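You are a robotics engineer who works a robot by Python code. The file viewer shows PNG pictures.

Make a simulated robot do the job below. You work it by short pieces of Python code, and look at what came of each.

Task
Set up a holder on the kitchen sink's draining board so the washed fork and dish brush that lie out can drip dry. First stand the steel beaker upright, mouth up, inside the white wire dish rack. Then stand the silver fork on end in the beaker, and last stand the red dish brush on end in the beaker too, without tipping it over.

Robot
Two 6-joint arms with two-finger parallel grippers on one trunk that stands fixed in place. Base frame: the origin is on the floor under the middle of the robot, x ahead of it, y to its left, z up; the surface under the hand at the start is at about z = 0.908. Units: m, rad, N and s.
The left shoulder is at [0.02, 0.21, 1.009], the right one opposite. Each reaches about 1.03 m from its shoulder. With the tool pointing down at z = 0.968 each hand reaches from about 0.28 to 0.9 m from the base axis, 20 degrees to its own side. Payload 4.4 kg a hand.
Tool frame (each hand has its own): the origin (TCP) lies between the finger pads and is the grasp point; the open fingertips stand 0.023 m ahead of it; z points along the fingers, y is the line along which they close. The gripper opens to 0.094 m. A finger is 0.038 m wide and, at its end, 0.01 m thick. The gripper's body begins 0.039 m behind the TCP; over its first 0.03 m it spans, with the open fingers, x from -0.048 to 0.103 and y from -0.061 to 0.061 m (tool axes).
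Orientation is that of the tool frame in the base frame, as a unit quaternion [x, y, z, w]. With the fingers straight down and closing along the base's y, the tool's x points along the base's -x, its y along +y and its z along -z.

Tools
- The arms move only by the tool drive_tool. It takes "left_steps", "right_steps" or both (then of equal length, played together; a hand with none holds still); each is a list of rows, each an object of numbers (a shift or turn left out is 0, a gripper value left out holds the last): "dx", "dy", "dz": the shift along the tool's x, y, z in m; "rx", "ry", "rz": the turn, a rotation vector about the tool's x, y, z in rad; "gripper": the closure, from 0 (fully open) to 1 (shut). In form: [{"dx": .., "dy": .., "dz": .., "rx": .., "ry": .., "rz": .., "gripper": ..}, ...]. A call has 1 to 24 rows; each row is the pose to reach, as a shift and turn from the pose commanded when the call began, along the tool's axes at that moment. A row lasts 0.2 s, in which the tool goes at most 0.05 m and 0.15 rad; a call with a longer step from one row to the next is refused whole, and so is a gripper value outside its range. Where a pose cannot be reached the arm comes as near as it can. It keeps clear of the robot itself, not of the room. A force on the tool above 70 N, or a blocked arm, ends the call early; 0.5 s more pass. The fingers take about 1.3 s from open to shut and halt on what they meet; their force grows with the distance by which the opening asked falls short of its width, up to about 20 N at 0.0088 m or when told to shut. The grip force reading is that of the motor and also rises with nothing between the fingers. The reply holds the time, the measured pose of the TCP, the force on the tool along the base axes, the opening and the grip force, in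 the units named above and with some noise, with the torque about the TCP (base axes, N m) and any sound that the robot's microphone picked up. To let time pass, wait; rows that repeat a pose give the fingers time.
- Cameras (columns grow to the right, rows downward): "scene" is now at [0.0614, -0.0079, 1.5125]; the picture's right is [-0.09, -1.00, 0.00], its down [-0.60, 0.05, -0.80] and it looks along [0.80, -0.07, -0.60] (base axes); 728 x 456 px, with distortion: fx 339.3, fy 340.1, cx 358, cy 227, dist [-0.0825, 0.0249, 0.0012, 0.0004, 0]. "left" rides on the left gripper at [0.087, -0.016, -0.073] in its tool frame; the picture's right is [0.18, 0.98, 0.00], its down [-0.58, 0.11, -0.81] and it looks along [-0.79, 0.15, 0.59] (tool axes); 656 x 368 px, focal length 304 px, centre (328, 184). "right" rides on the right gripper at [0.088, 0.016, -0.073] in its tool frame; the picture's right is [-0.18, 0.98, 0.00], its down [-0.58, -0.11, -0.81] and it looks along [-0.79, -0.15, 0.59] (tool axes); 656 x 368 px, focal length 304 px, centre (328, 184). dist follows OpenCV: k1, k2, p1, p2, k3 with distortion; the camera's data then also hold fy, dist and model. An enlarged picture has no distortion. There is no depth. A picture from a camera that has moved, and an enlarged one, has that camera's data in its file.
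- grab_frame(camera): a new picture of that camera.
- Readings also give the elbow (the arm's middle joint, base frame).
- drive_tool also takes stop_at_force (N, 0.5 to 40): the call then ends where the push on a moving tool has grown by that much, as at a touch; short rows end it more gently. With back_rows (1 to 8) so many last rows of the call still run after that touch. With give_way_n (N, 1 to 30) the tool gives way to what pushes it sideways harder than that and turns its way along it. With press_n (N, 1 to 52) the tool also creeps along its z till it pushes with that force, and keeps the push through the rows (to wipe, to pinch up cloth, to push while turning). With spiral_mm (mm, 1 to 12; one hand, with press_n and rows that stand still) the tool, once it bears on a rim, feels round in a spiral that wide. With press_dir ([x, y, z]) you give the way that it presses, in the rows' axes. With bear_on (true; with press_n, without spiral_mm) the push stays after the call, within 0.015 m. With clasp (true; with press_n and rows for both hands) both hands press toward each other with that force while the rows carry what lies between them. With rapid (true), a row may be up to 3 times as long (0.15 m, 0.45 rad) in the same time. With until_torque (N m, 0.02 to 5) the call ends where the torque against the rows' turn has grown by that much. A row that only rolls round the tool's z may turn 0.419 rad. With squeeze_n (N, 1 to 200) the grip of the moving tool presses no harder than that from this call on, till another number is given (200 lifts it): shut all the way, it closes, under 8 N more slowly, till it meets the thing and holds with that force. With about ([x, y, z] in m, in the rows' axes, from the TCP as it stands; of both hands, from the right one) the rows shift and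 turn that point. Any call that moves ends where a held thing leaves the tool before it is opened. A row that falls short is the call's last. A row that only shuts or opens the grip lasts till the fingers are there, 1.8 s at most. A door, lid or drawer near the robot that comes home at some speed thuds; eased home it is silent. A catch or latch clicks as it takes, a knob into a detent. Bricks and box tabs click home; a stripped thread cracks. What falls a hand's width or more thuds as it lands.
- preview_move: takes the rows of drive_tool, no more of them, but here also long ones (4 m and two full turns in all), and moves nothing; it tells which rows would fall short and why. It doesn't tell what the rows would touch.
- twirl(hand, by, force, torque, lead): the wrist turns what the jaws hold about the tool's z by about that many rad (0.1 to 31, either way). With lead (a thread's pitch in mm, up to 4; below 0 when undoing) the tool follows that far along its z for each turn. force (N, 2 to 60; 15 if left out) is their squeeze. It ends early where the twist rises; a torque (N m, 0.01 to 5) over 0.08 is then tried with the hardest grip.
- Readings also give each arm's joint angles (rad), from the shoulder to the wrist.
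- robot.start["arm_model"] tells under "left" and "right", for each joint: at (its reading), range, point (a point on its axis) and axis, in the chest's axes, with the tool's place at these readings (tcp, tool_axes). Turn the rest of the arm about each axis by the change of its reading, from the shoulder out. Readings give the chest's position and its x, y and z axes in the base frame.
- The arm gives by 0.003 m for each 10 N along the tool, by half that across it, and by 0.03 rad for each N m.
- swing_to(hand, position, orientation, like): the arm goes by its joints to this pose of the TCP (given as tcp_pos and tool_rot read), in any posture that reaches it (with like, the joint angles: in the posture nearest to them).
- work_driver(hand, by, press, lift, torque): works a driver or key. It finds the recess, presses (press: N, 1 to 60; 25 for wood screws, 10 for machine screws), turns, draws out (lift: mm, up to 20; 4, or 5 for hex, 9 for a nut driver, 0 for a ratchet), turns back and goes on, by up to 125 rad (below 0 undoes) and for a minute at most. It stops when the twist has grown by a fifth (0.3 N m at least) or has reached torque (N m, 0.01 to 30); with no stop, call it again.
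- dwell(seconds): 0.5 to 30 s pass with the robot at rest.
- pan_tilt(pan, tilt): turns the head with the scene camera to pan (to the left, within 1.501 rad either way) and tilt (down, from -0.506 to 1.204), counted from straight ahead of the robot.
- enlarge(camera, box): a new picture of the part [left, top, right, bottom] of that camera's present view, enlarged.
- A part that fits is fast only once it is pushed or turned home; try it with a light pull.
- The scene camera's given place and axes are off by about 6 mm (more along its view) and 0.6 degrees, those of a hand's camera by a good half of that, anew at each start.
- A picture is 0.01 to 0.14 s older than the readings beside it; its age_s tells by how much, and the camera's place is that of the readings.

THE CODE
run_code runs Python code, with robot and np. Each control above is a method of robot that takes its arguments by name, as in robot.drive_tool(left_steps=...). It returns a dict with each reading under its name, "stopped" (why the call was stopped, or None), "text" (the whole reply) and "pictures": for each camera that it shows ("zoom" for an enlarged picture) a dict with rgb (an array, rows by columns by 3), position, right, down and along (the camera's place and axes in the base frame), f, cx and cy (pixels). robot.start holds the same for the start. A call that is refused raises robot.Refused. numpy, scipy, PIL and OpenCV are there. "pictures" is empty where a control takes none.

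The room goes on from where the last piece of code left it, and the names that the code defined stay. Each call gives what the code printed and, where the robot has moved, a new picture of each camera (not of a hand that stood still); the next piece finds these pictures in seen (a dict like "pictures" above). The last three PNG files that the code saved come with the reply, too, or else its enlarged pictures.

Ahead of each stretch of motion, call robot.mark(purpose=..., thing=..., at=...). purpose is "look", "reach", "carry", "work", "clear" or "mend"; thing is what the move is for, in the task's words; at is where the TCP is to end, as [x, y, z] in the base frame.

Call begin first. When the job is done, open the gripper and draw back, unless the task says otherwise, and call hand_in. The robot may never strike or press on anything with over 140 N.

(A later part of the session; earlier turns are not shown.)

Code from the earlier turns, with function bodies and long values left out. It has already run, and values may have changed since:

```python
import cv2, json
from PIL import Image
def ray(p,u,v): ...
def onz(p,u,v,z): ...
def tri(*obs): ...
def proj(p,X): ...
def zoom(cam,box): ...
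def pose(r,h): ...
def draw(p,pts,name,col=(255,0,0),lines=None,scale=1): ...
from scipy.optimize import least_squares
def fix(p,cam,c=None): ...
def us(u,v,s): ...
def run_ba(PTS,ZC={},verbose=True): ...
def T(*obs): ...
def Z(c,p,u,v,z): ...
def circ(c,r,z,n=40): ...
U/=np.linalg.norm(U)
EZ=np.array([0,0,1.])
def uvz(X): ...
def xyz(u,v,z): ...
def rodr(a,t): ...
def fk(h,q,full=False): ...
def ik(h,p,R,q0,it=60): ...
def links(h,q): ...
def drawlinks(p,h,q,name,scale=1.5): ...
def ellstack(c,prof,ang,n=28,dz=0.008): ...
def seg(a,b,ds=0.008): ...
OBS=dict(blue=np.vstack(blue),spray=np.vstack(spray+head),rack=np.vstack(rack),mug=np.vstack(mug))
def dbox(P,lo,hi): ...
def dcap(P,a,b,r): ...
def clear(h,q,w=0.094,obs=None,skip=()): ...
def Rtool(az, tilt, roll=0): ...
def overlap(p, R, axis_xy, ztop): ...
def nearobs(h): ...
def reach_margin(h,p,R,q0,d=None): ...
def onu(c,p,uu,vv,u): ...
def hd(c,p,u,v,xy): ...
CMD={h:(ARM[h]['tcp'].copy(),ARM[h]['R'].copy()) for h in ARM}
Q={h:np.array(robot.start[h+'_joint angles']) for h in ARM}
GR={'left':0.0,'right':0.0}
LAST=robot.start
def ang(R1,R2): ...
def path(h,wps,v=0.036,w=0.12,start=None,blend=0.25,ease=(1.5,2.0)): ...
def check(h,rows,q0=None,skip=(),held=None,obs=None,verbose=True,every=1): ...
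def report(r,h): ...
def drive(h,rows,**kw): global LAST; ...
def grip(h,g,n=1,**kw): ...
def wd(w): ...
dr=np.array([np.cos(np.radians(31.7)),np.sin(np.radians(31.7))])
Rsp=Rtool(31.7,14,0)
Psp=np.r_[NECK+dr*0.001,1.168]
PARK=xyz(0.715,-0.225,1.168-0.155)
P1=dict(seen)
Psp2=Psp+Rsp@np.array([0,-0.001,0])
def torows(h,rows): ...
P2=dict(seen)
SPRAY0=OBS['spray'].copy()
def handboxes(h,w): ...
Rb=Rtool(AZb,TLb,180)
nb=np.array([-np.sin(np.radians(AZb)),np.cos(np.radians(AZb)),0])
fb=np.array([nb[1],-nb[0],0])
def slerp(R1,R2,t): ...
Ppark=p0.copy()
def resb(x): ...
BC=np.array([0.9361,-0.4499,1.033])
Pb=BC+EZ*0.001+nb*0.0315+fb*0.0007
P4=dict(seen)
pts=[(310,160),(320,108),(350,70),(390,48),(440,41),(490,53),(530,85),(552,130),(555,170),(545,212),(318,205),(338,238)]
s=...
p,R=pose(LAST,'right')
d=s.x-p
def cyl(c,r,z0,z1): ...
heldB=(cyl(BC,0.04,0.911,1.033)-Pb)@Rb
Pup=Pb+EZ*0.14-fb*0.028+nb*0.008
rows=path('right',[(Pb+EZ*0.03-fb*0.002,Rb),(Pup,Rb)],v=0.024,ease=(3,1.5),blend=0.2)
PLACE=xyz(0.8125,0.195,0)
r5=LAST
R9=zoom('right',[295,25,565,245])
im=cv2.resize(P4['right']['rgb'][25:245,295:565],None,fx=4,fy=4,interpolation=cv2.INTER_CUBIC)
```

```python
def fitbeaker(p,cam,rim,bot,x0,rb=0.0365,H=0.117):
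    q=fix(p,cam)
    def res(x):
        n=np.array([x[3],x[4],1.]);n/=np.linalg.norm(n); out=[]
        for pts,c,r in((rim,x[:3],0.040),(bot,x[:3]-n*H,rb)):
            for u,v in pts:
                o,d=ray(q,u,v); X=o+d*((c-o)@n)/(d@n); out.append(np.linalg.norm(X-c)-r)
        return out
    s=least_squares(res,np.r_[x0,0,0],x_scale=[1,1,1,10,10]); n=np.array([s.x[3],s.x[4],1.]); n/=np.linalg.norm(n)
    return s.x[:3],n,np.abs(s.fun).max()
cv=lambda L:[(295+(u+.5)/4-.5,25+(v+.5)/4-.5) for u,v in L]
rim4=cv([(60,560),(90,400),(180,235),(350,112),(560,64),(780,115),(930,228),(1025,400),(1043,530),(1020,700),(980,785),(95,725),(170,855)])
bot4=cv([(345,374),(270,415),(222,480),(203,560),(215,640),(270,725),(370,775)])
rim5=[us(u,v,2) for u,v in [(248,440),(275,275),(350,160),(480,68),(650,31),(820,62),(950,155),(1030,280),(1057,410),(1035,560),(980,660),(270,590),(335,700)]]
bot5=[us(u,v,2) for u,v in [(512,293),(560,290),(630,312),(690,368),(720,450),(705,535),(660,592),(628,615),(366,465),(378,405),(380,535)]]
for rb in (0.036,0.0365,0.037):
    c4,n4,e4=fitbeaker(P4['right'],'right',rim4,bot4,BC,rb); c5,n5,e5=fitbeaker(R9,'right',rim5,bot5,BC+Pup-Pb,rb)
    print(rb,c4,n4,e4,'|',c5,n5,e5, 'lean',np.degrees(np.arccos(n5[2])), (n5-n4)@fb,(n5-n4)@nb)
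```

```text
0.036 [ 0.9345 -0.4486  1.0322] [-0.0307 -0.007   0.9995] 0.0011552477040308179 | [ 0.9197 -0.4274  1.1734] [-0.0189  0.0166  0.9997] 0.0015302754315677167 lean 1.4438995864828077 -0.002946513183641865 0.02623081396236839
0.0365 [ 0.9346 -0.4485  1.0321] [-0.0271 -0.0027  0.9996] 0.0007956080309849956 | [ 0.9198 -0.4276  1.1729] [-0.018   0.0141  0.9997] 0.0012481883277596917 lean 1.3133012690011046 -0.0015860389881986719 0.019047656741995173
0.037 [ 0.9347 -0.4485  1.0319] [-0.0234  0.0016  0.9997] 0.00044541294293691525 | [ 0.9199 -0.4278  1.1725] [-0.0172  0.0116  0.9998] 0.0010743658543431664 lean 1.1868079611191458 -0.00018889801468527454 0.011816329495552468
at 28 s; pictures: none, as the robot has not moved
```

```python
def armcloud(h,q):
    out=[]
    for n,(a,b,r) in links(h,q).items():
        for c in seg(a,b,0.02):
            d=np.random.default_rng(0).normal(size=(60,3)); d/=np.linalg.norm(d,axis=1)[:,None]; out.append(c+r*d)
    p,R=fk(h,q)
    for n,(lo,hi) in handboxes(h,0.094*(1-GR[h])).items():
        g=np.array(np.meshgrid(*[np.linspace(lo[i],hi[i],4) for i in range(3)])).reshape(3,-1).T; out.append(g@R.T+p)
    return np.vstack(out)
p5,R5_=pose(r5,'right'); offB=Rb.T@((c5-n5*0.121)-p5)   # base centre in the tool frame
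Rb2=Rtool(-26,53,180)
tgt=xyz(0.8125,0.195,0.9205); Ppl=tgt-Rb2@offB; print(Ppl)
Pab=np.r_[Ppl[:2],1.174]
rows=path('right',[(np.array([0.905,-0.325,1.174]),slerp(Rb,Rb2,0.3)),(Pab,Rb2),(Ppl+EZ*0.02,Rb2)],v=0.032,blend=0.25,ease=(2,2.5))
O=dict(OBS); O['left']=armcloud('left',Q['left'])
q=check('right',rows,held=heldB,obs=O)
```

```text
[ 0.8246 -0.1558  1.0429]
0 [ 0.932 -0.395  1.174] g1.00  [-0.03  1.    0.65 -1.05  0.82 -2.21] dq0.07 [(0.0167, 'blue', 'held'), (0.0374, 'cup', 'wrist')]
1 [ 0.924 -0.374  1.174] g1.00  [-0.05  0.94  0.8  -1.12  0.79 -2.1 ] dq0.15 [(0.0221, 'blue', 'held'), (0.0332, 'rack', 'held')]
2 [ 0.913 -0.346  1.174] g1.00  [-0.08  0.88  0.94 -1.2   0.77 -1.99] dq0.14 [(0.0321, 'rack', 'held'), (0.0362, 'blue', 'held')]
3 [ 0.901 -0.318  1.174] g1.00  [-0.11  0.84  1.05 -1.26  0.76 -1.89] dq0.11 [(0.032, 'rack', 'held'), (0.0368, 'cup', 'wrist')]
4 [ 0.889 -0.291  1.174] g1.00  [-0.13  0.81  1.14 -1.32  0.76 -1.81] dq0.09 [(0.032, 'rack', 'held'), (0.0368, 'cup', 'wrist')]
5 [ 0.876 -0.264  1.174] g1.00  [-0.16  0.78  1.22 -1.36  0.77 -1.74] dq0.08 [(0.0321, 'rack', 'held'), (0.0371, 'cup', 'wrist')]
6 [ 0.863 -0.237  1.174] g1.00  [-0.2   0.76  1.29 -1.39  0.77 -1.68] dq0.07 [(0.0329, 'rack', 'held'), (0.0379, 'cup', 'wrist')]
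7 [ 0.851 -0.21   1.174] g1.00  [-0.23  0.74  1.35 -1.42  0.79 -1.63] dq0.06 [(0.0414, 'rack', 'held'), (0.0439, 'cup', 'brk')]
8 [ 0.838 -0.183  1.174] g1.00  [-0.26  0.72  1.4  -1.44  0.8  -1.58] dq0.05 [(0.0442, 'cup', 'brk'), (0.0511, 'cup', 'cam')]
9 [ 0.829 -0.164  1.165] g1.00  [-0.28  0.72  1.45 -1.48  0.8  -1.52] dq0.06 [(0.0525, 'cup', 'brk'), (0.053, 'rack', 'held')]
10 [ 0.825 -0.156  1.144] g1.00  [-0.28  0.73  1.49 -1.53  0.79 -1.45] dq0.07 [(0.0409, 'rack', 'held'), (0.0738, 'cup', 'brk')]
11 [ 0.825 -0.156  1.115] g1.00  [-0.26  0.75  1.53 -1.6   0.78 -1.36] dq0.08 [(0.0404, 'rack', 'held'), (0.0924, 'left', 'wrist')]
12 [ 0.825 -0.156  1.087] g1.00  [-0.24  0.77  1.57 -1.67  0.77 -1.29] dq0.08 [(0.0406, 'rack', 'held'), (0.0654, 'rack', 'body')]
13 [ 0.825 -0.156  1.069] g1.00  [-0.22  0.78  1.58 -1.72  0.76 -1.24] dq0.05 [(0.0406, 'rack', 'held'), (0.0477, 'rack', 'body')]
14 [ 0.825 -0.156  1.063] g1.00  [-0.22  0.79  1.59 -1.73  0.76 -1.22] dq0.02 [(0.0404, 'rack', 'held'), (0.0418, 'rack', 'body')]
worst {'blue': (0.0167, 'held', 0), 'cup': (0.0368, 'wrist', 3), 'rack': (0.032, 'held', 3), 'wall': (0.0732, 'held', 0), 'mug': (0.1201, 'wrist', 14), 'tap': (0.2226, 'held', 0), 'left': (0.0857, 'wrist', 9), 'spray': (0.2583, 'elb', 0)}
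at 28 s; pictures: none, as the robot has not moved
```

```python
robot.mark(purpose='carry',thing='steel beaker into the dish rack',at=Ppl.tolist())
r=drive('right',rows)
P6=dict(r['pictures'])
R10=zoom('right',[0,0,656,300]); S17=zoom('scene',[345,150,465,275])
wires=[0.7325+0.0266*k for k in range(14)]
draw(fix(R10,'right'),None,'a.png',lines=[seg(xyz(u,0.1,0.9188),xyz(u,0.32,0.9188)) for u in wires],scale=2)
draw(fix(S17,'scene'),None,'b.png',scale=1.5)
```

```text
right t 31.4 stopped None pos [ 0.8251 -0.1563  1.0614] err [ 0.0005 -0.0005 -0.0015] rot err [ 0.0004  0.0041 -0.0017] F [0.0, -0.3, -2.0] T [0.04, -0.01, -0.01] w 0.0168 gf 19.8 q [-0.222  0.791  1.583 -1.723  0.761 -1.229]
   | right joints allow a turn about the tool's z of: [4.189, -1.745]
at 31 s; pictures: scene, right, a.png, b.png
```

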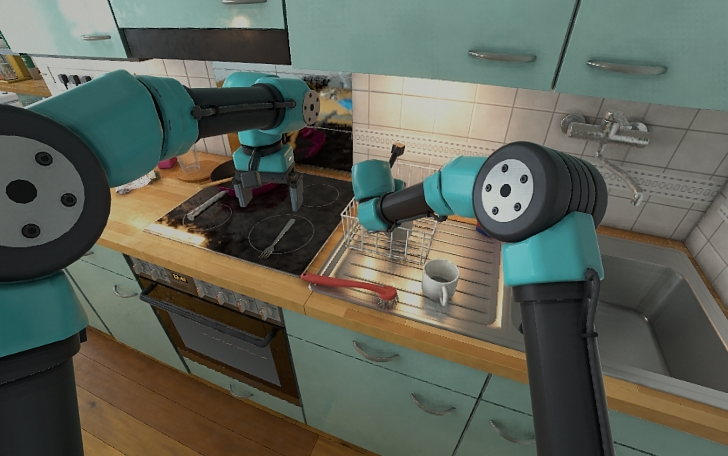

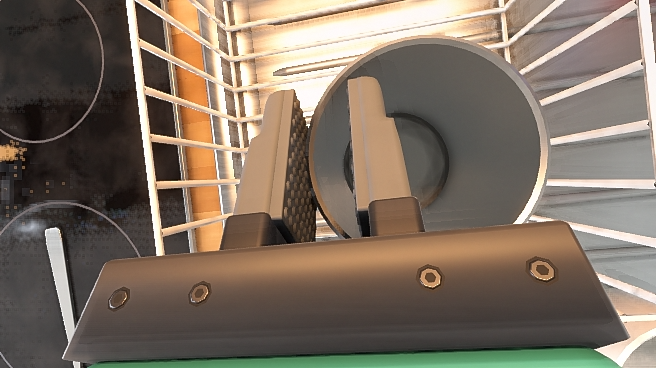

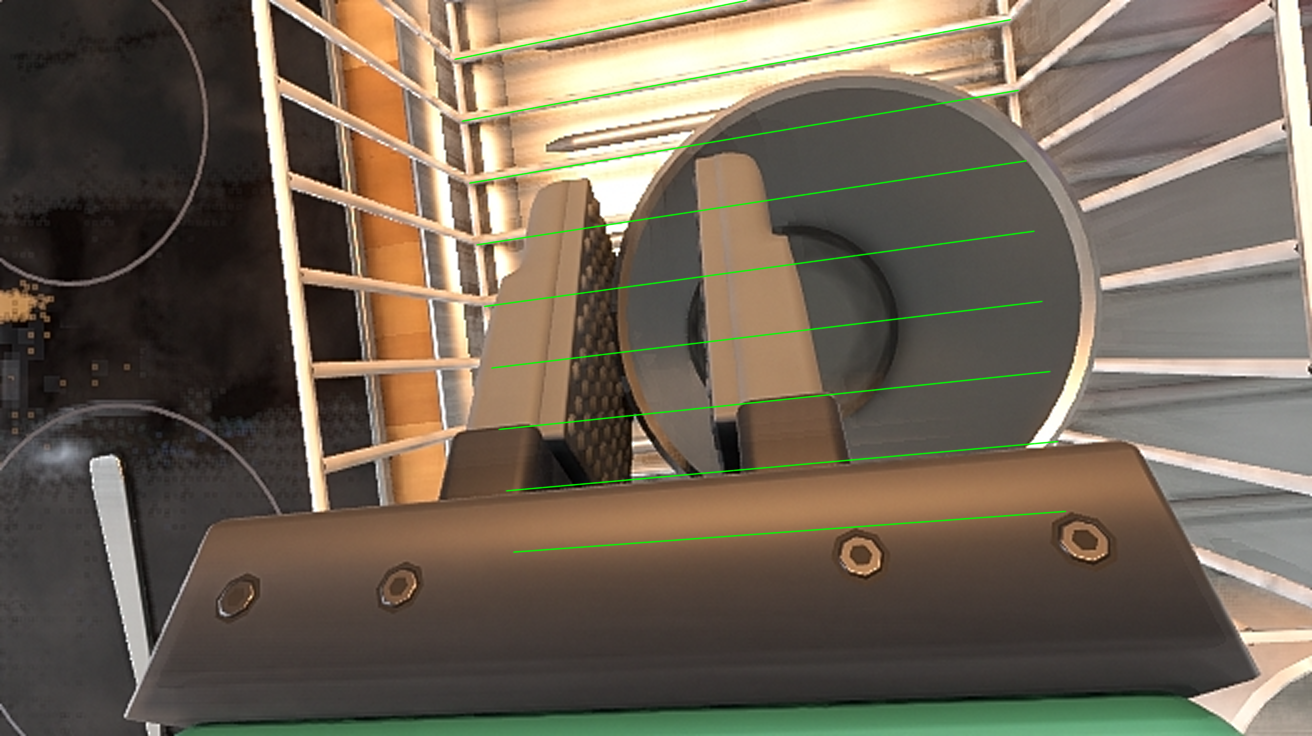

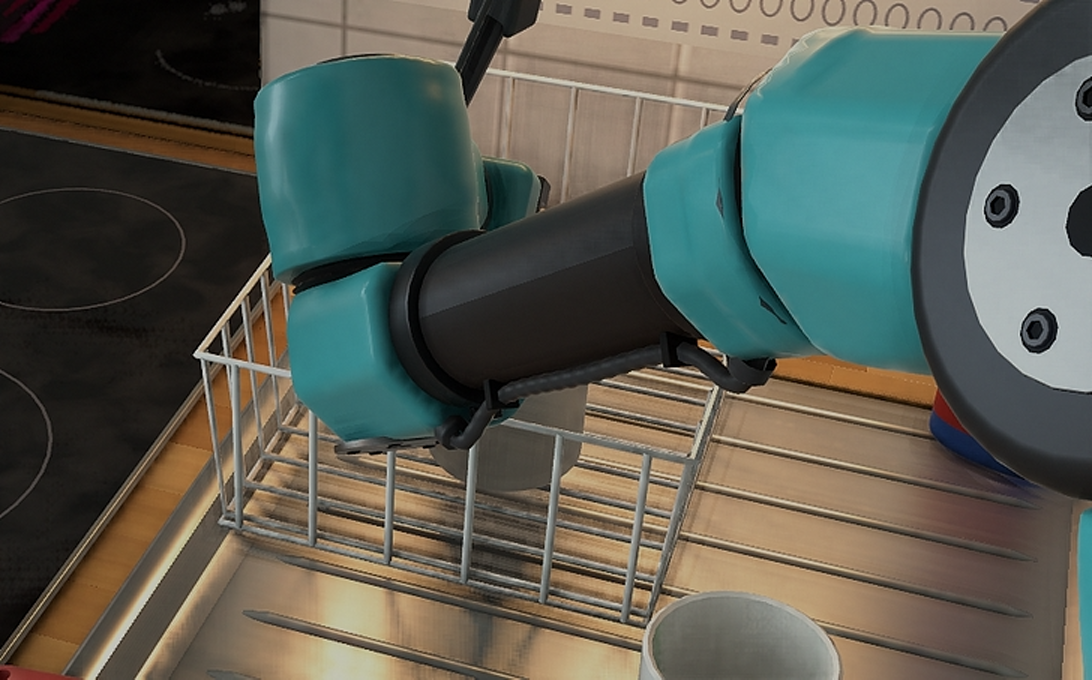

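```python
Ppl2=Ppl+U*0.001
p=CMD['right'][0]
rows=[(np.r_[Ppl2[:2],p[2]-0.004*k],Rb2,1.0) for k in range(1,8)]
r=drive('right',rows,stop_at_force=2.5)
```

```text
right t 33.4 stopped stopped in row 7 (right hand): the force on the tool changed by as much as was asked; the commanded pose now lies on the row's line, as far along as the tool got pos [ 0.8258 -0.1565  1.0403] err [0. 0. 0.] rot err [-0. -0.  0.] F [0.7, 0.5, 0.4] T [0.03, 0.01, 0.01] w 0.0168 gf 20.3 q [-0.206  0.812  1.599 -1.775  0.757 -1.173]
   | right joints allow a turn about the tool's z of: [4.189, -1.745]
   | stopped in row 7 (right hand): the force on the tool changed by as much as was asked; the commanded pose now lies on the row's line, as far along as the tool got
at 33 s; pictures: scene, right
```

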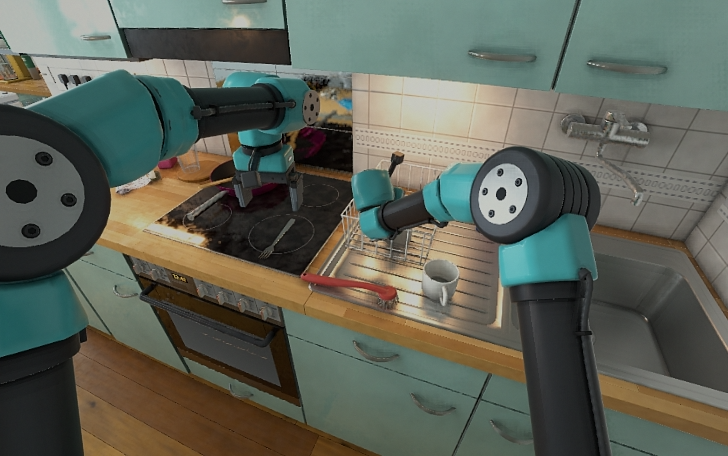

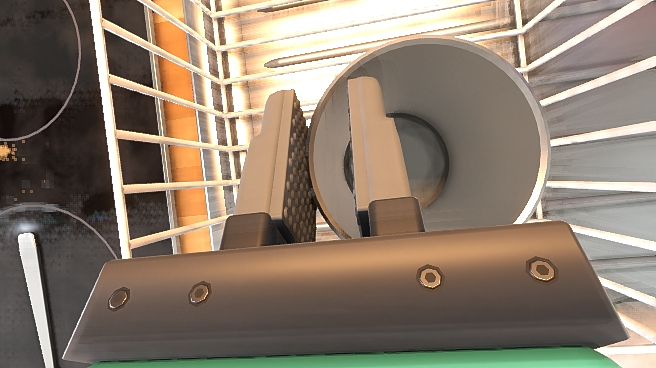

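```python
CMD['right']=(np.r_[Ppl2[:2],1.040],Rb2); p0=CMD['right'][0]
pout=p0+EZ*0.06-U*0.015
robot.mark(purpose='clear',thing='steel beaker',at=pout.tolist())
rows=[(p0,Rb2,wd(0.04))]+path('right',[(p0+EZ*0.025-U*0.002,Rb2),(pout,Rb2)],start=(p0,Rb2,wd(0.04)),v=0.02,ease=(1.5,1))
r=drive('right',rows)
P7=dict(r['pictures'])
R11=zoom('right',[280,20,540,240]); draw(fix(R11,'right'),None,'a.png',lines=[circ(xyz(0.8135,0.195,0),0.04,1.04),circ(xyz(0.8135,0.195,0),0.037,0.923)],scale=2)
```

```text
right t 35.2 stopped None pos [ 0.8122 -0.1503  1.0991] err [ 0.0001 -0.0007 -0.0009] rot err [ 0.0026  0.0054 -0.001 ] F [0.2, 0.5, 0.5] T [-0.01, -0.01, -0.02] w 0.0399 gf 0.1 q [-0.26   0.737  1.593 -1.649  0.782 -1.295]
   | right joints allow a turn about the tool's z of: [4.189, -1.571]
at 35 s; pictures: scene, right, a.png
```

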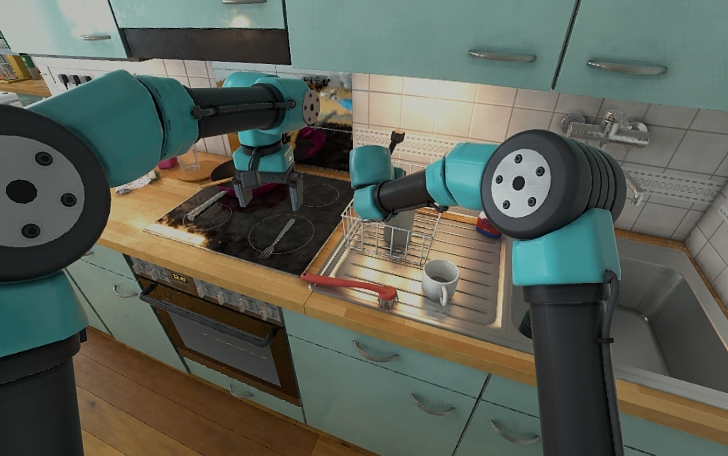

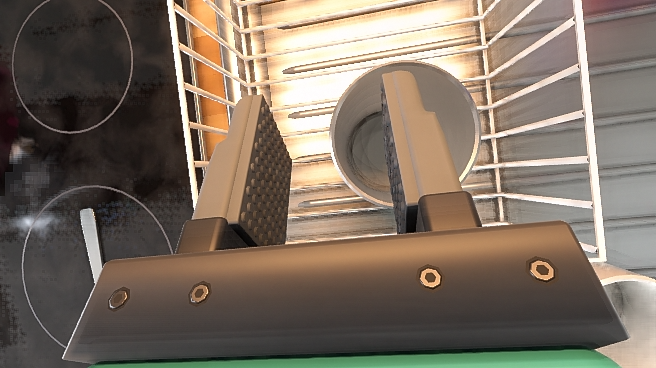

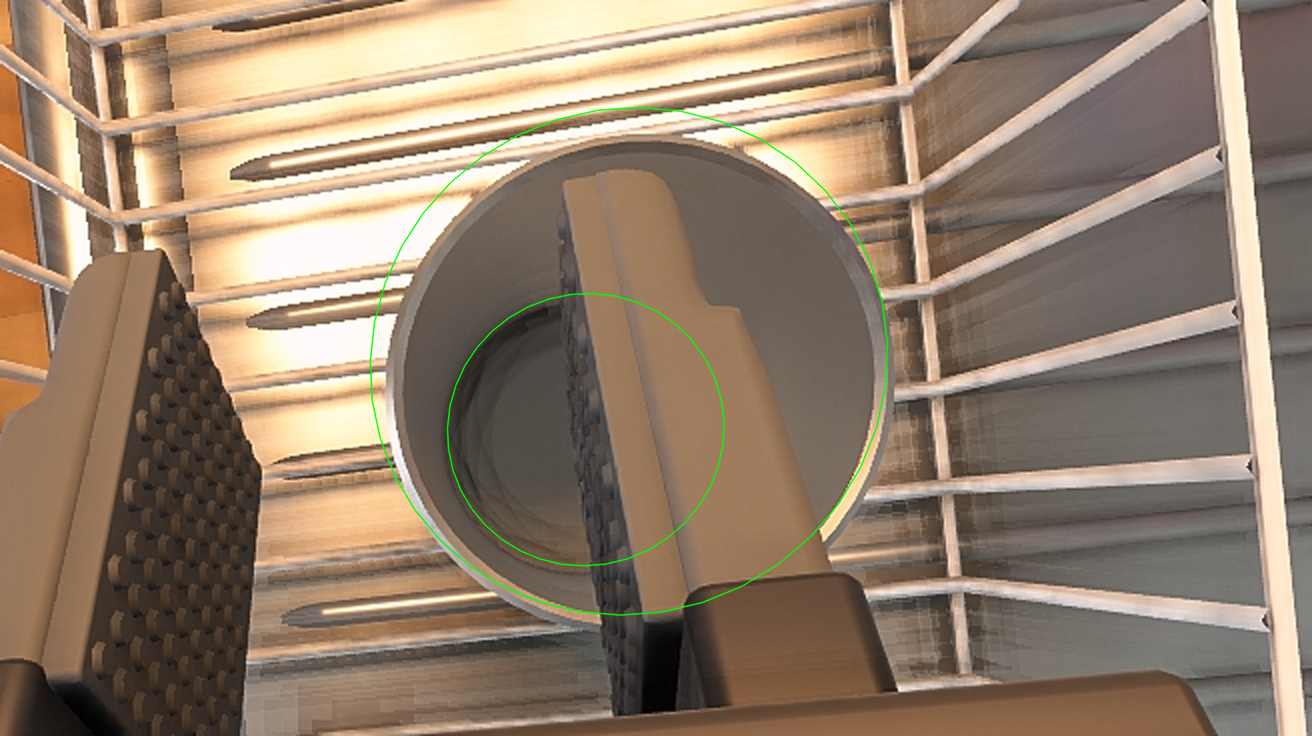

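```python
rim7=[us(u,v,2) for u,v in [(386,400),(405,280),(470,195),(550,148),(640,135),(740,155),(830,215),(880,290),(894,380),(875,470),(835,535),(420,520),(490,590),(590,630)]]
s=least_squares(lambda x:[np.hypot(*(Z('right',R11,u,v,x[2])[:2]-x[:2]))-0.040 for u,v in rim7],np.r_[xyz(0.81,0.195,1.04)]); print(s.x,uvz(s.x),np.abs(s.fun).max())
BK=s.x.copy()
OBS['beaker']=cyl(BK,0.04,0.92,BK[2])
Pover=Ppark+EZ*0.058
rows=path('right',[(np.array([0.74,-0.22,1.125]),slerp(Rb2,Rsp,0.2)),(np.array([0.57,-0.46,1.11]),slerp(Rb2,Rsp,0.85),wd(0.06)),(Pover,Rsp,wd(0.06))],v=0.04,w=0.135,blend=0.3,ease=(1.5,2.5))
O=dict(OBS); O['left']=armcloud('left',Q['left'])
print(len(rows)); q=check('right',rows,obs=O,every=2)
```

```text
[ 0.8125 -0.1836  1.0375] [0.8102 0.1937 1.0375] 0.00060734615738086
20
0 [ 0.805 -0.156  1.102] g0.57  [-0.26  0.72  1.61 -1.64  0.79 -1.26] dq0.03 [(0.0364, 'beaker', 'f2'), (0.0425, 'beaker', 'f1')]
2 [ 0.767 -0.194  1.116] g0.57  [-0.25  0.63  1.69 -1.5   0.83 -1.15] dq0.07 [(0.0495, 'beaker', 'f1'), (0.0532, 'beaker', 'f2')]
4 [ 0.731 -0.234  1.123] g0.56  [-0.23  0.55  1.75 -1.35  0.86 -1.04] dq0.07 [(0.0671, 'beaker', 'f2'), (0.0679, 'rack', 'f1')]
6 [ 0.701 -0.275  1.122] g0.53  [-0.19  0.49  1.78 -1.2   0.87 -0.95] dq0.07 [(0.0751, 'rack', 'f1'), (0.0814, 'rack', 'f2')]
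8 [ 0.672 -0.316  1.119] g0.49  [-0.14  0.43  1.8  -1.05  0.87 -0.88] dq0.08 [(0.0862, 'cup', 'wrist'), (0.0928, 'cup', 'hand')]
10 [ 0.643 -0.357  1.116] g0.45  [-0.08  0.38  1.8  -0.88  0.87 -0.83] dq0.08 [(0.076, 'cup', 'wrist'), (0.0822, 'cup', 'hand')]
12 [ 0.614 -0.398  1.114] g0.42  [-0.    0.33  1.79 -0.71  0.87 -0.81] dq0.09 [(0.0686, 'cup', 'wrist'), (0.074, 'cup', 'hand')]
14 [ 0.585 -0.439  1.111] g0.38  [ 0.09  0.29  1.77 -0.52  0.89 -0.8 ] dq0.09 [(0.0652, 'cup', 'wrist'), (0.0695, 'cup', 'hand')]
16 [ 0.56 -0.48  1.09] g0.36  [ 0.2   0.28  1.75 -0.34  0.88 -0.8 ] dq0.09 [(0.0555, 'spray', 'f2'), (0.0569, 'spray', 'f1')]
18 [ 0.544 -0.513  1.06 ] g0.36  [ 0.31  0.3   1.73 -0.2   0.86 -0.81] dq0.06 [(0.0231, 'spray', 'f2'), (0.0256, 'spray', 'f1')]
19 [ 0.542 -0.517  1.056] g0.36  [ 0.32  0.3   1.72 -0.18  0.85 -0.81] dq0.02 [(0.021, 'spray', 'f2'), (0.0223, 'spray', 'f1')]
worst {'beaker': (0.0364, 'f2', 0), 'rack': (0.0679, 'f1', 4), 'left': (0.0945, 'wrist', 0), 'cup': (0.0652, 'wrist', 14), 'mug': (0.099, 'f1', 8), 'blue': (0.1614, 'f2', 9), 'wall': (0.3645, 'hand', 0), 'spray': (0.021, 'f2', 19), 'tap': (0.1595, 'body', 19)}
at 35 s; pictures: none, as the robot has not moved
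```

```python
robot.mark(purpose='reach',thing='glass cleaner bottle, to put it back',at=Ppark.tolist())
r=drive('right',rows)
P8=dict(r['pictures'])
R12=zoom('right',[200,0,460,220]); draw(fix(R12,'right'),None,'a.png',scale=1.5)
S18=zoom('scene',[500,230,620,350])
draw(fix(S18,'scene'),[np.array([0.6105,-0.367,1.1775])+np.r_[PARK[:2],1.0003]-Psp2,np.array([0.668,-0.3315,1.1775])+np.r_[PARK[:2],1.0003]-Psp2],'b.png',scale=1.5)
```

```text
right t 39.6 stopped None pos [ 0.541  -0.5174  1.0567] err [-0.0014 -0.      0.0005] rot err [ 0.     -0.0038  0.0039] F [0.2, 0.0, 0.1] T [-0.03, 0.02, 0.0] w 0.0599 gf 0.0 q [ 0.321  0.302  1.726 -0.183  0.852 -0.812]
   | right joints allow a turn about the tool's z of: [3.84, -2.094]
at 40 s; pictures: scene, right, a.png, b.png
```

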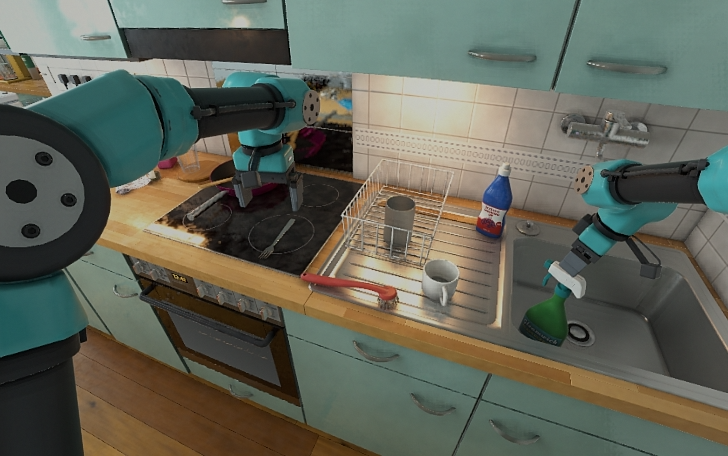

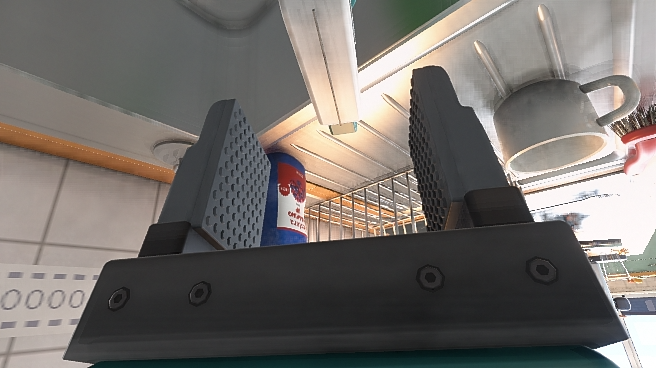

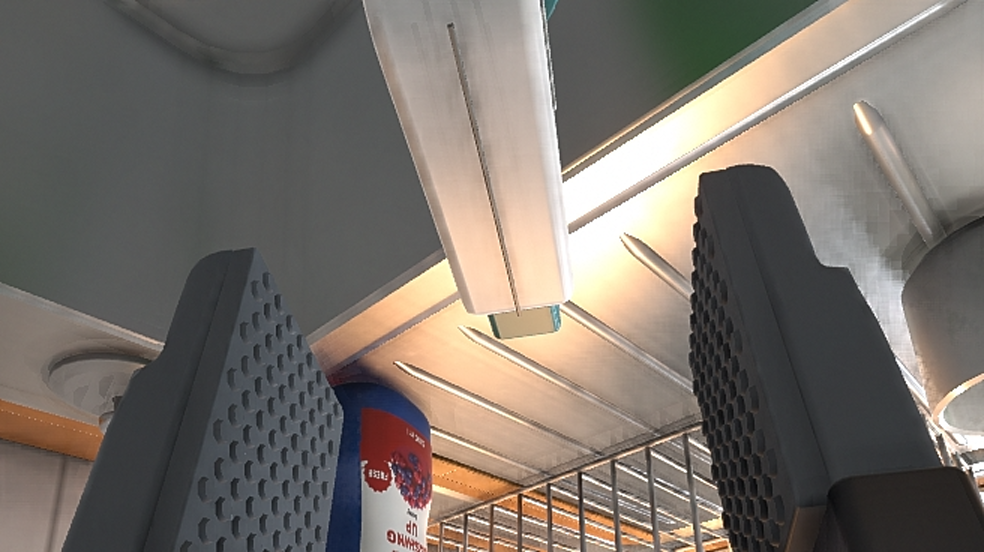

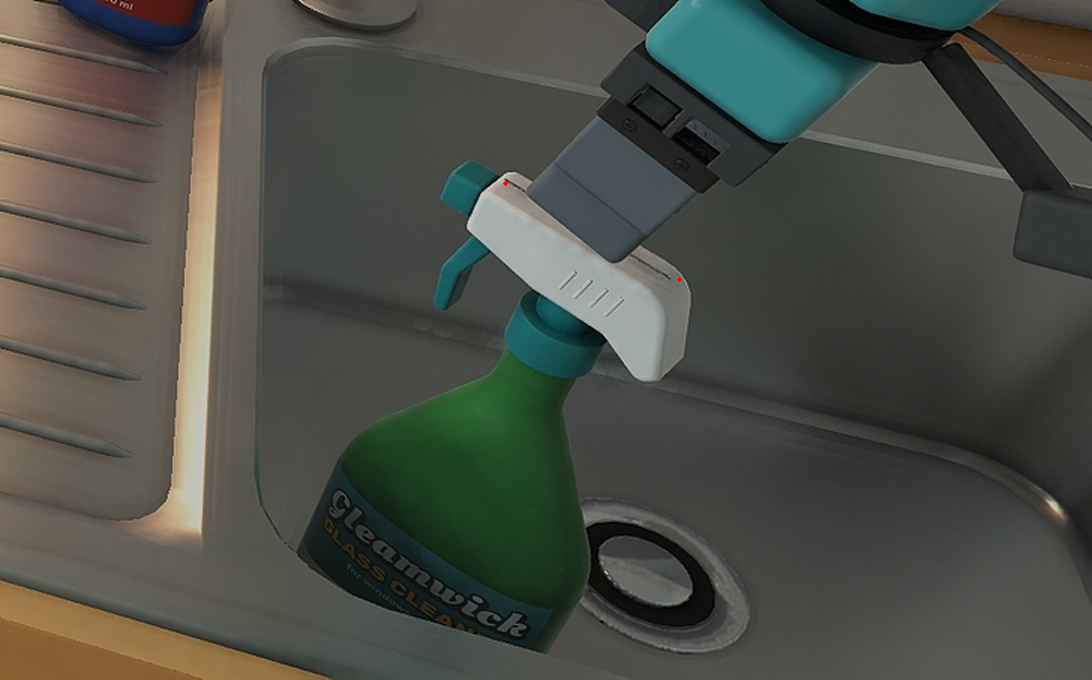

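```python
Pg2=np.r_[PARK[:2],1.0003]
rows=path('right',[(Pg2,Rsp,wd(0.048))],v=0.025,ease=(1,1.5))+[(Pg2,Rsp,1.0)]*2
r=drive('right',rows)
assert 0.02<r['right_width']<0.028 and r['right_grasp_force']>15
robot.mark(purpose='carry',thing='glass cleaner bottle back to its place',at=Psp2.tolist())
r=drive('right',path('right',[(Pg2+EZ*0.03,Rsp)],v=0.02,ease=(1.5,0.3)))
assert r['right_grasp_force']>15 and r['right_ft_force'][2]<-5
rows=path('right',[(np.r_[PARK[:2],1.19],Rsp),(Psp2+EZ*0.022,Rsp),(Psp2+EZ*0.008,Rsp)],v=0.03,blend=0.25,ease=(1.5,3))
print(uvz(np.array([x[0] for x in rows])))
check('right',rows,skip=('spray',),held=(SPRAY0-Psp)@Rsp,verbose=False)
```

```text
right t 41.6 stopped None pos [ 0.5415 -0.5176  1.0005] err [-0.0009 -0.0002  0.0002] rot err [ 0.0014 -0.0014  0.0042] F [-0.7, 0.4, 0.6] T [0.02, 0.0, -0.02] w 0.024 gf 20.5 q [ 0.354  0.36   1.787 -0.194  0.731 -0.819]
   | right joints allow a turn about the tool's z of: [3.84, -2.094]
right t 42.7 stopped None pos [ 0.5411 -0.518   1.0314] err [-0.0013 -0.0006  0.0011] rot err [-0.0008 -0.002   0.0059] F [0.1, -0.3, -7.8] T [-0.01, 0.0, 0.02] w 0.024 gf 20.2 q [ 0.339  0.326  1.756 -0.187  0.798 -0.819]
   | right joints allow a turn about the tool's z of: [3.84, -2.094]
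[[ 0.715  -0.225   1.0399]
 [ 0.715  -0.225   1.066 ]
 [ 0.715  -0.225   1.0943]
 [ 0.715  -0.225   1.1226]
 [ 0.715  -0.225   1.1509]
 [ 0.7152 -0.2211  1.1753]
 [ 0.716  -0.2056  1.188 ]
 [ 0.7174 -0.1793  1.19  ]
 [ 0.7188 -0.151   1.19  ]
 [ 0.7203 -0.1228  1.19  ]
 [ 0.7218 -0.0945  1.19  ]
 [ 0.7232 -0.0665  1.1898]
 [ 0.7243 -0.0459  1.1869]
 [ 0.7247 -0.0381  1.1806]
 [ 0.7247 -0.0381  1.176 ]]
worst {'cup': (0.0077, 'wrist', 12), 'tap': (0.1595, 'body', 0), 'mug': (0.0378, 'held', 14), 'blue': (0.1624, 'held', 12), 'rack': (0.0757, 'held', 13), 'beaker': (0.1505, 'held', 13), 'wall': (0.3652, 'hand', 14)}
at 43 s; pictures: scene, right
```

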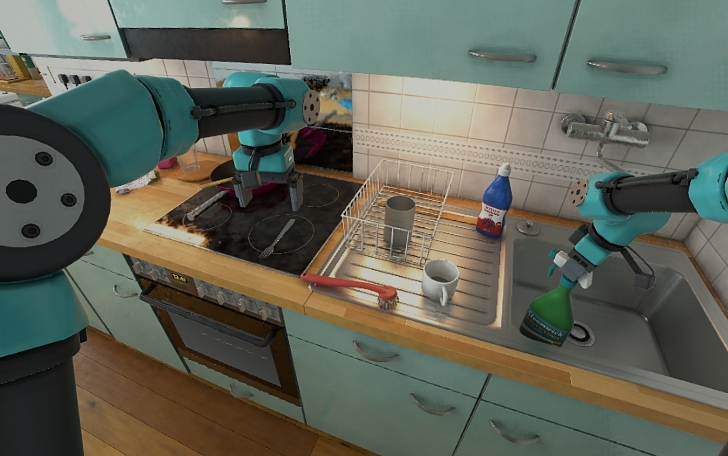

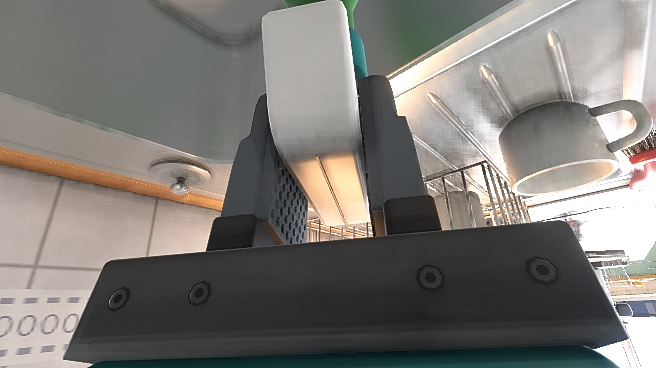

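```python
r=drive('right',rows)
assert not r['stopped']
p=CMD['right'][0]
r=drive('right',[(p-EZ*0.003*k,Rsp,1.0) for k in range(1,5)],stop_at_force=7)
```

```text
right t 46.2 stopped None pos [ 0.6346 -0.3555  1.178 ] err [ 0.0011 -0.0015  0.002 ] rot err [ 0.0011 -0.0015  0.0061] F [0.2, -1.0, -8.2] T [0.03, 0.01, -0.01] w 0.024 gf 20.3 q [-0.047  0.361  1.491 -0.253  1.103 -0.452]
   | right joints allow a turn about the tool's z of: [3.316, -2.443]
right t 47.7 stopped stopped in row 4 (right hand): the force on the tool changed by as much as was asked; the commanded pose now lies on the row's line, as far along as the tool got pos [ 0.6342 -0.355   1.1686] err [0. 0. 0.] rot err [0. 0. 0.] F [0.7, 0.3, -6.4] T [0.04, 0.04, 0.01] w 0.024 gf 19.6 q [-0.044  0.361  1.51  -0.253  1.082 -0.45 ]
   | right joints allow a turn about the tool's z of: [3.316, -2.443]
   | stopped in row 4 (right hand): the force on the tool changed by as much as was asked; the commanded pose now lies on the row's line, as far along as the tool got
at 48 s; pictures: scene, right
```

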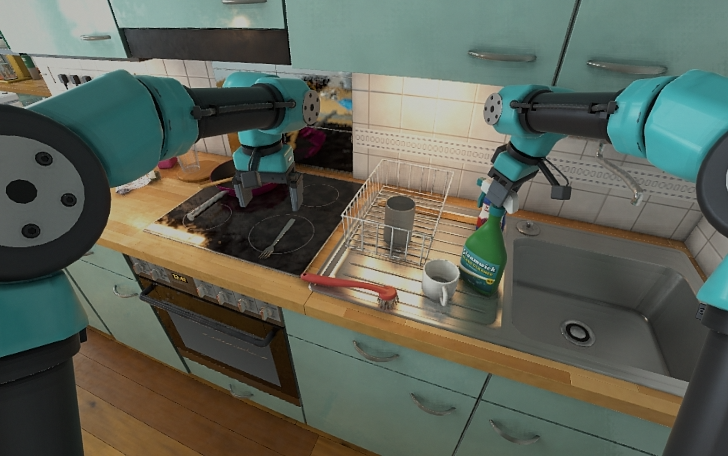

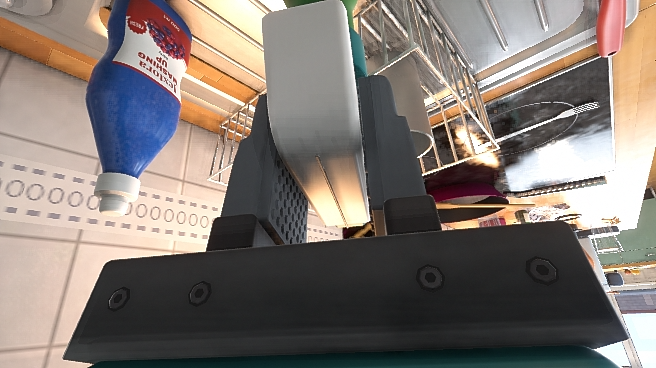

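```python
CMD['right']=(np.r_[Psp2[:2],1.168],Rsp)
S19=zoom('scene',[295,255,410,325]); draw(fix(S19,'scene'),None,'a.png',scale=2)
S20=zoom('scene',[245,208,315,268]); draw(fix(S20,'scene'),None,'b.png',scale=2)
L3=zoom('left',[310,45,440,170]); draw(fix(L3,'left'),None,'c.png',scale=2)
```

```text
at 48 s; pictures: a.png, b.png, c.png
```

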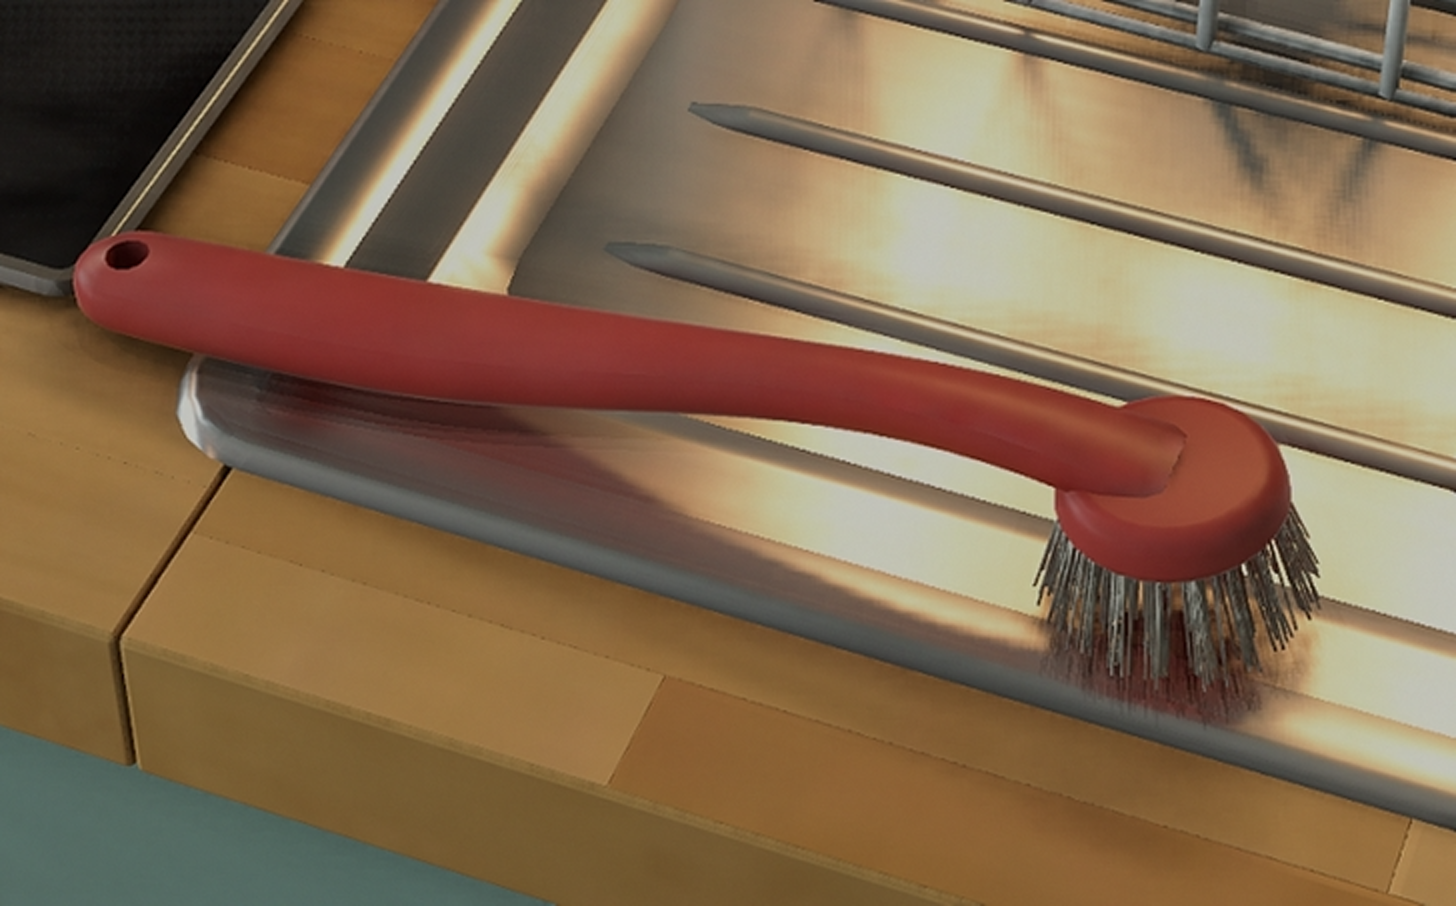

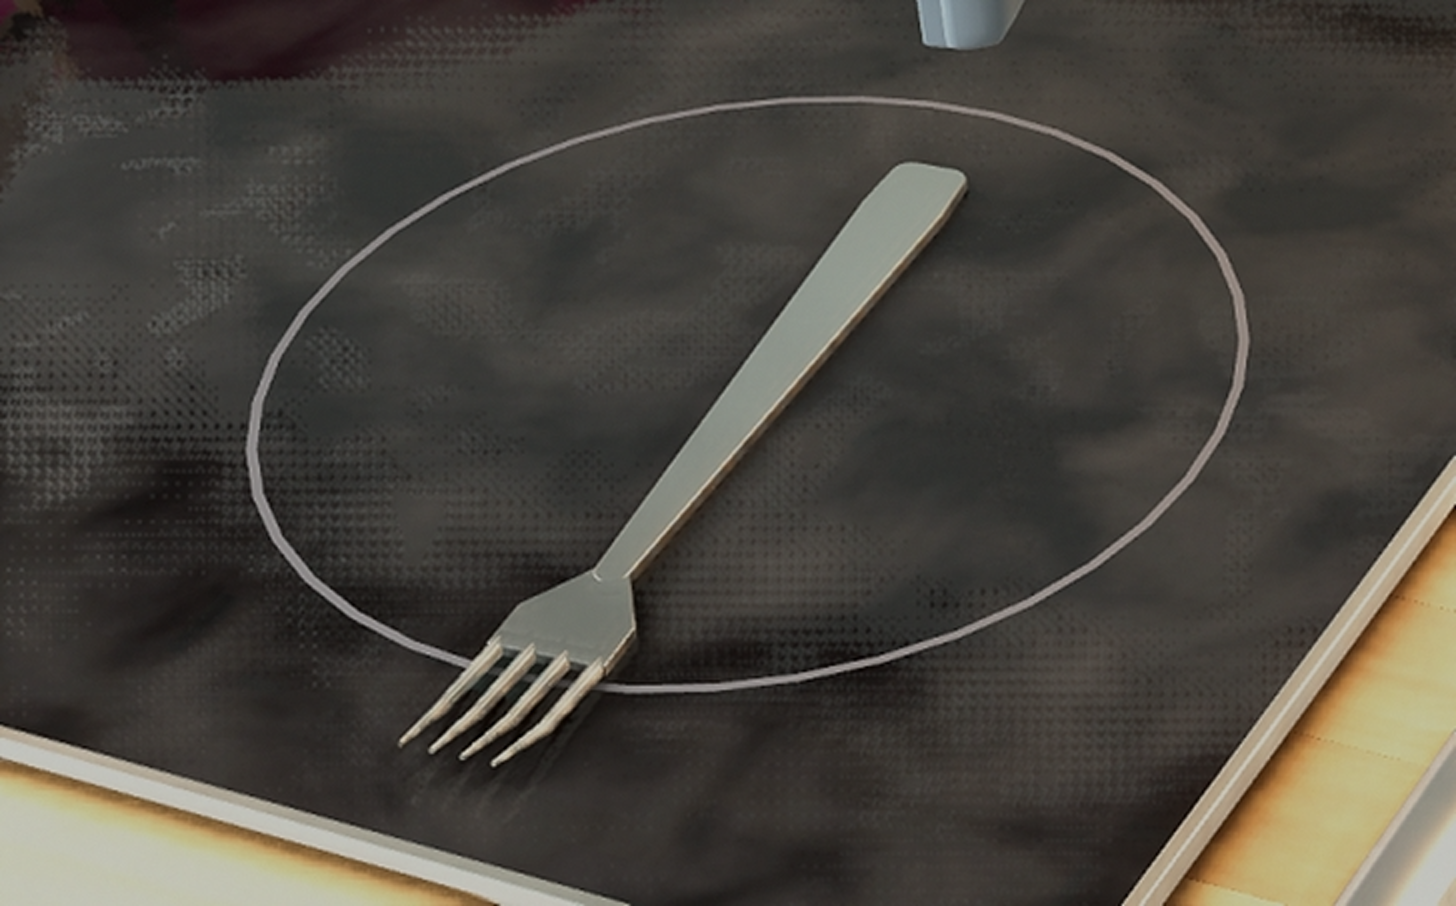

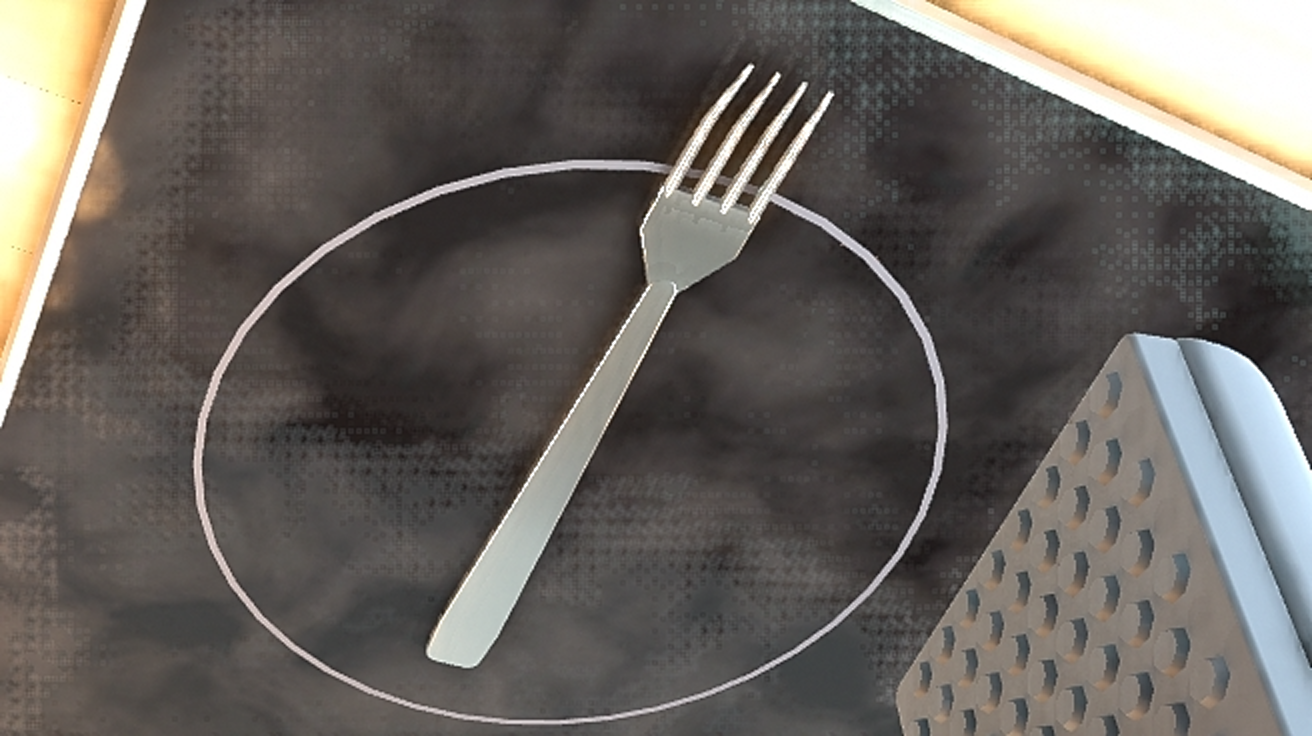

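```python
fp={'tipL':((402,745),(831,93)),'tipR':((495,765),(751,66)),'bulgeL':((517,606),(738,256)),'bulgeR':((635,626),(641,232)),'rootL':((497,640),(755,222)),'rootR':((603,665),(663,190)),'neck':((614,577),(661,284)),'end':((932,165),(452,663))}
FK={}
for n,(a,b) in fp.items():
    X,e=T(('scene',S20,*us(*a,2)),('left',L3,*us(*b,2))); FK[n]=X; print(n,X,e,'| on z=.915', Z('left',L3,*us(*b,2),0.915))
print('end from right cam',Z('right',R10,*us(106,456,2),0.915), T(('scene',S20,*us(932,165,2)),('right',R10,*us(106,456,2))))
print('brush')
for n,(u,v),z in [('end',(76,282),0.921),('h1',(300,320),0.926),('h2',(600,362),0.937),('h3',(800,382),0.945),('h4',(950,412),0.948),('h5',(1080,445),0.946),('head',(1175,462),0.946),('bristle base',(1180,615),0.906)]:
    X=Z('scene',S19,*us(u,v,2),z); print(n,X,uvz(X))
print('end tri',T(('scene',S19,*us(76,282,2)),('right',P1['right'],608,56),('right',P2['right'],600,44)))
```

```text
tipL [0.7633 0.1988 0.9209] [0.0001, 0.0001] | on z=.915 [0.767  0.2002 0.915 ]
tipR [0.7566 0.1818 0.9208] [0.0001, 0.0001] | on z=.915 [0.7601 0.1828 0.915 ]
bulgeL [0.8047 0.1848 0.9174] [0.0001, 0.0001] | on z=.915 [0.8065 0.1852 0.915 ]
bulgeR [0.7977 0.1627 0.9169] [0.0002, 0.0002] | on z=.915 [0.7991 0.1628 0.915 ]
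rootL [0.7971 0.1878 0.9159] [0.0, 0.0] | on z=.915 [0.7977 0.188  0.915 ]
rootR [0.7871 0.167  0.9169] [0.0004, 0.0004] | on z=.915 [0.7885 0.1669 0.915 ]
neck [0.8113 0.168  0.9177] [0.0001, 0.0001] | on z=.915 [0.8133 0.1684 0.915 ]
end [0.9365 0.1179 0.9204] [0.0001, 0.0001] | on z=.915 [0.9426 0.118  0.915 ]
end from right cam [0.9413 0.1189 0.915 ] (array([0.9412, 0.1182, 0.9165]), [0.0008, 0.0008])
brush
end [0.6806 0.0825 0.921 ] [0.5743 0.3743 0.921 ]
h1 [0.661  0.0382 0.926 ] [0.5763 0.3259 0.926 ]
h2 [ 0.6336 -0.0188  0.937 ] [0.5769 0.2627 0.937 ]
h3 [ 0.6172 -0.0549  0.945 ] [0.5782 0.223  0.945 ]
h4 [ 0.6044 -0.0811  0.948 ] [0.5782 0.1939 0.948 ]
h5 [ 0.5961 -0.1038  0.946 ] [0.5807 0.1699 0.946 ]
head [ 0.5904 -0.1202  0.946 ] [0.5829 0.1526 0.946 ]
bristle base [ 0.5896 -0.1229  0.906 ] [0.5833 0.1498 0.906 ]
end tri (array([0.6929, 0.0848, 0.9134]), [0.0031, 0.003, 0.0027])
at 48 s; pictures: none, as the robot has not moved
```

```python
OBS['spray']=SPRAY0
pdn=np.r_[Psp2[:2],1.1662]
d3=np.r_[dr,0]
Prest=np.array([0.535,-0.355,1.235])
rows=[(pdn,Rsp,1.0),(pdn,Rsp,wd(0.06))]+path('right',[(pdn+EZ*0.052-d3*0.05,Rsp,wd(0.07)),(Prest,Rsp,0.0)],start=(pdn,Rsp,wd(0.06)),v=0.028,blend=0.2)
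check('right',rows[1:])
robot.mark(purpose='clear',thing='glass cleaner bottle',at=Prest.tolist())
r=drive('right',rows)
```

```text
0 [ 0.634 -0.354  1.166] g0.36  [-0.04  0.36  1.52 -0.26  1.07 -0.45] dq0.01 [(0.01, 'spray', 'f2'), (0.0102, 'spray', 'f2b')]
1 [ 0.628 -0.357  1.173] g0.35  [-0.04  0.35  1.52 -0.25  1.08 -0.45] dq0.01 [(0.0109, 'spray', 'f2'), (0.0112, 'spray', 'f2b')]
2 [ 0.614 -0.366  1.19 ] g0.31  [-0.04  0.31  1.52 -0.25  1.12 -0.46] dq0.04 [(0.0138, 'spray', 'f2'), (0.0159, 'spray', 'f1')]
3 [ 0.599 -0.374  1.208] g0.28  [-0.04  0.27  1.52 -0.24  1.15 -0.47] dq0.04 [(0.0102, 'cup', 'wrist'), (0.0139, 'cup', 'hand')]
4 [ 0.58  -0.374  1.221] g0.21  [-0.05  0.23  1.55 -0.24  1.17 -0.47] dq0.04 [(0.0191, 'cup', 'wrist'), (0.0234, 'cup', 'hand')]
5 [ 0.558 -0.365  1.228] g0.10  [-0.07  0.18  1.61 -0.25  1.16 -0.44] dq0.06 [(0.0303, 'spray', 'f2'), (0.0406, 'cup', 'wrist')]
6 [ 0.541 -0.358  1.233] g0.03  [-0.09  0.14  1.66 -0.25  1.16 -0.42] dq0.05 [(0.0364, 'spray', 'f2'), (0.0544, 'spray', 'f2b')]
7 [ 0.535 -0.355  1.235] g0.00  [-0.1   0.13  1.67 -0.26  1.16 -0.41] dq0.01 [(0.0392, 'spray', 'f2'), (0.0571, 'spray', 'f2b')]
worst {'spray': (0.01, 'f2', 0), 'cup': (0.0102, 'wrist', 3), 'mug': (0.1547, 'f1', 0), 'rack': (0.1569, 'f1', 0), 'blue': (0.1757, 'f2', 0), 'beaker': (0.2099, 'f1', 0), 'tap': (0.3315, 'hand', 1), 'wall': (0.3653, 'hand', 0)}
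right t 50.3 stopped None pos [ 0.5348 -0.352   1.2349] err [-0.0002  0.003  -0.0001] rot err [ 0.0006 -0.0057  0.0038] F [-0.3, 0.7, -0.2] T [0.0, -0.05, 0.02] w 0.0921 gf 0.0 q [-0.103  0.126  1.676 -0.258  1.159 -0.407]
   | right joints allow a turn about the tool's z of: [3.316, -2.618]
at 50 s; pictures: scene, right
```

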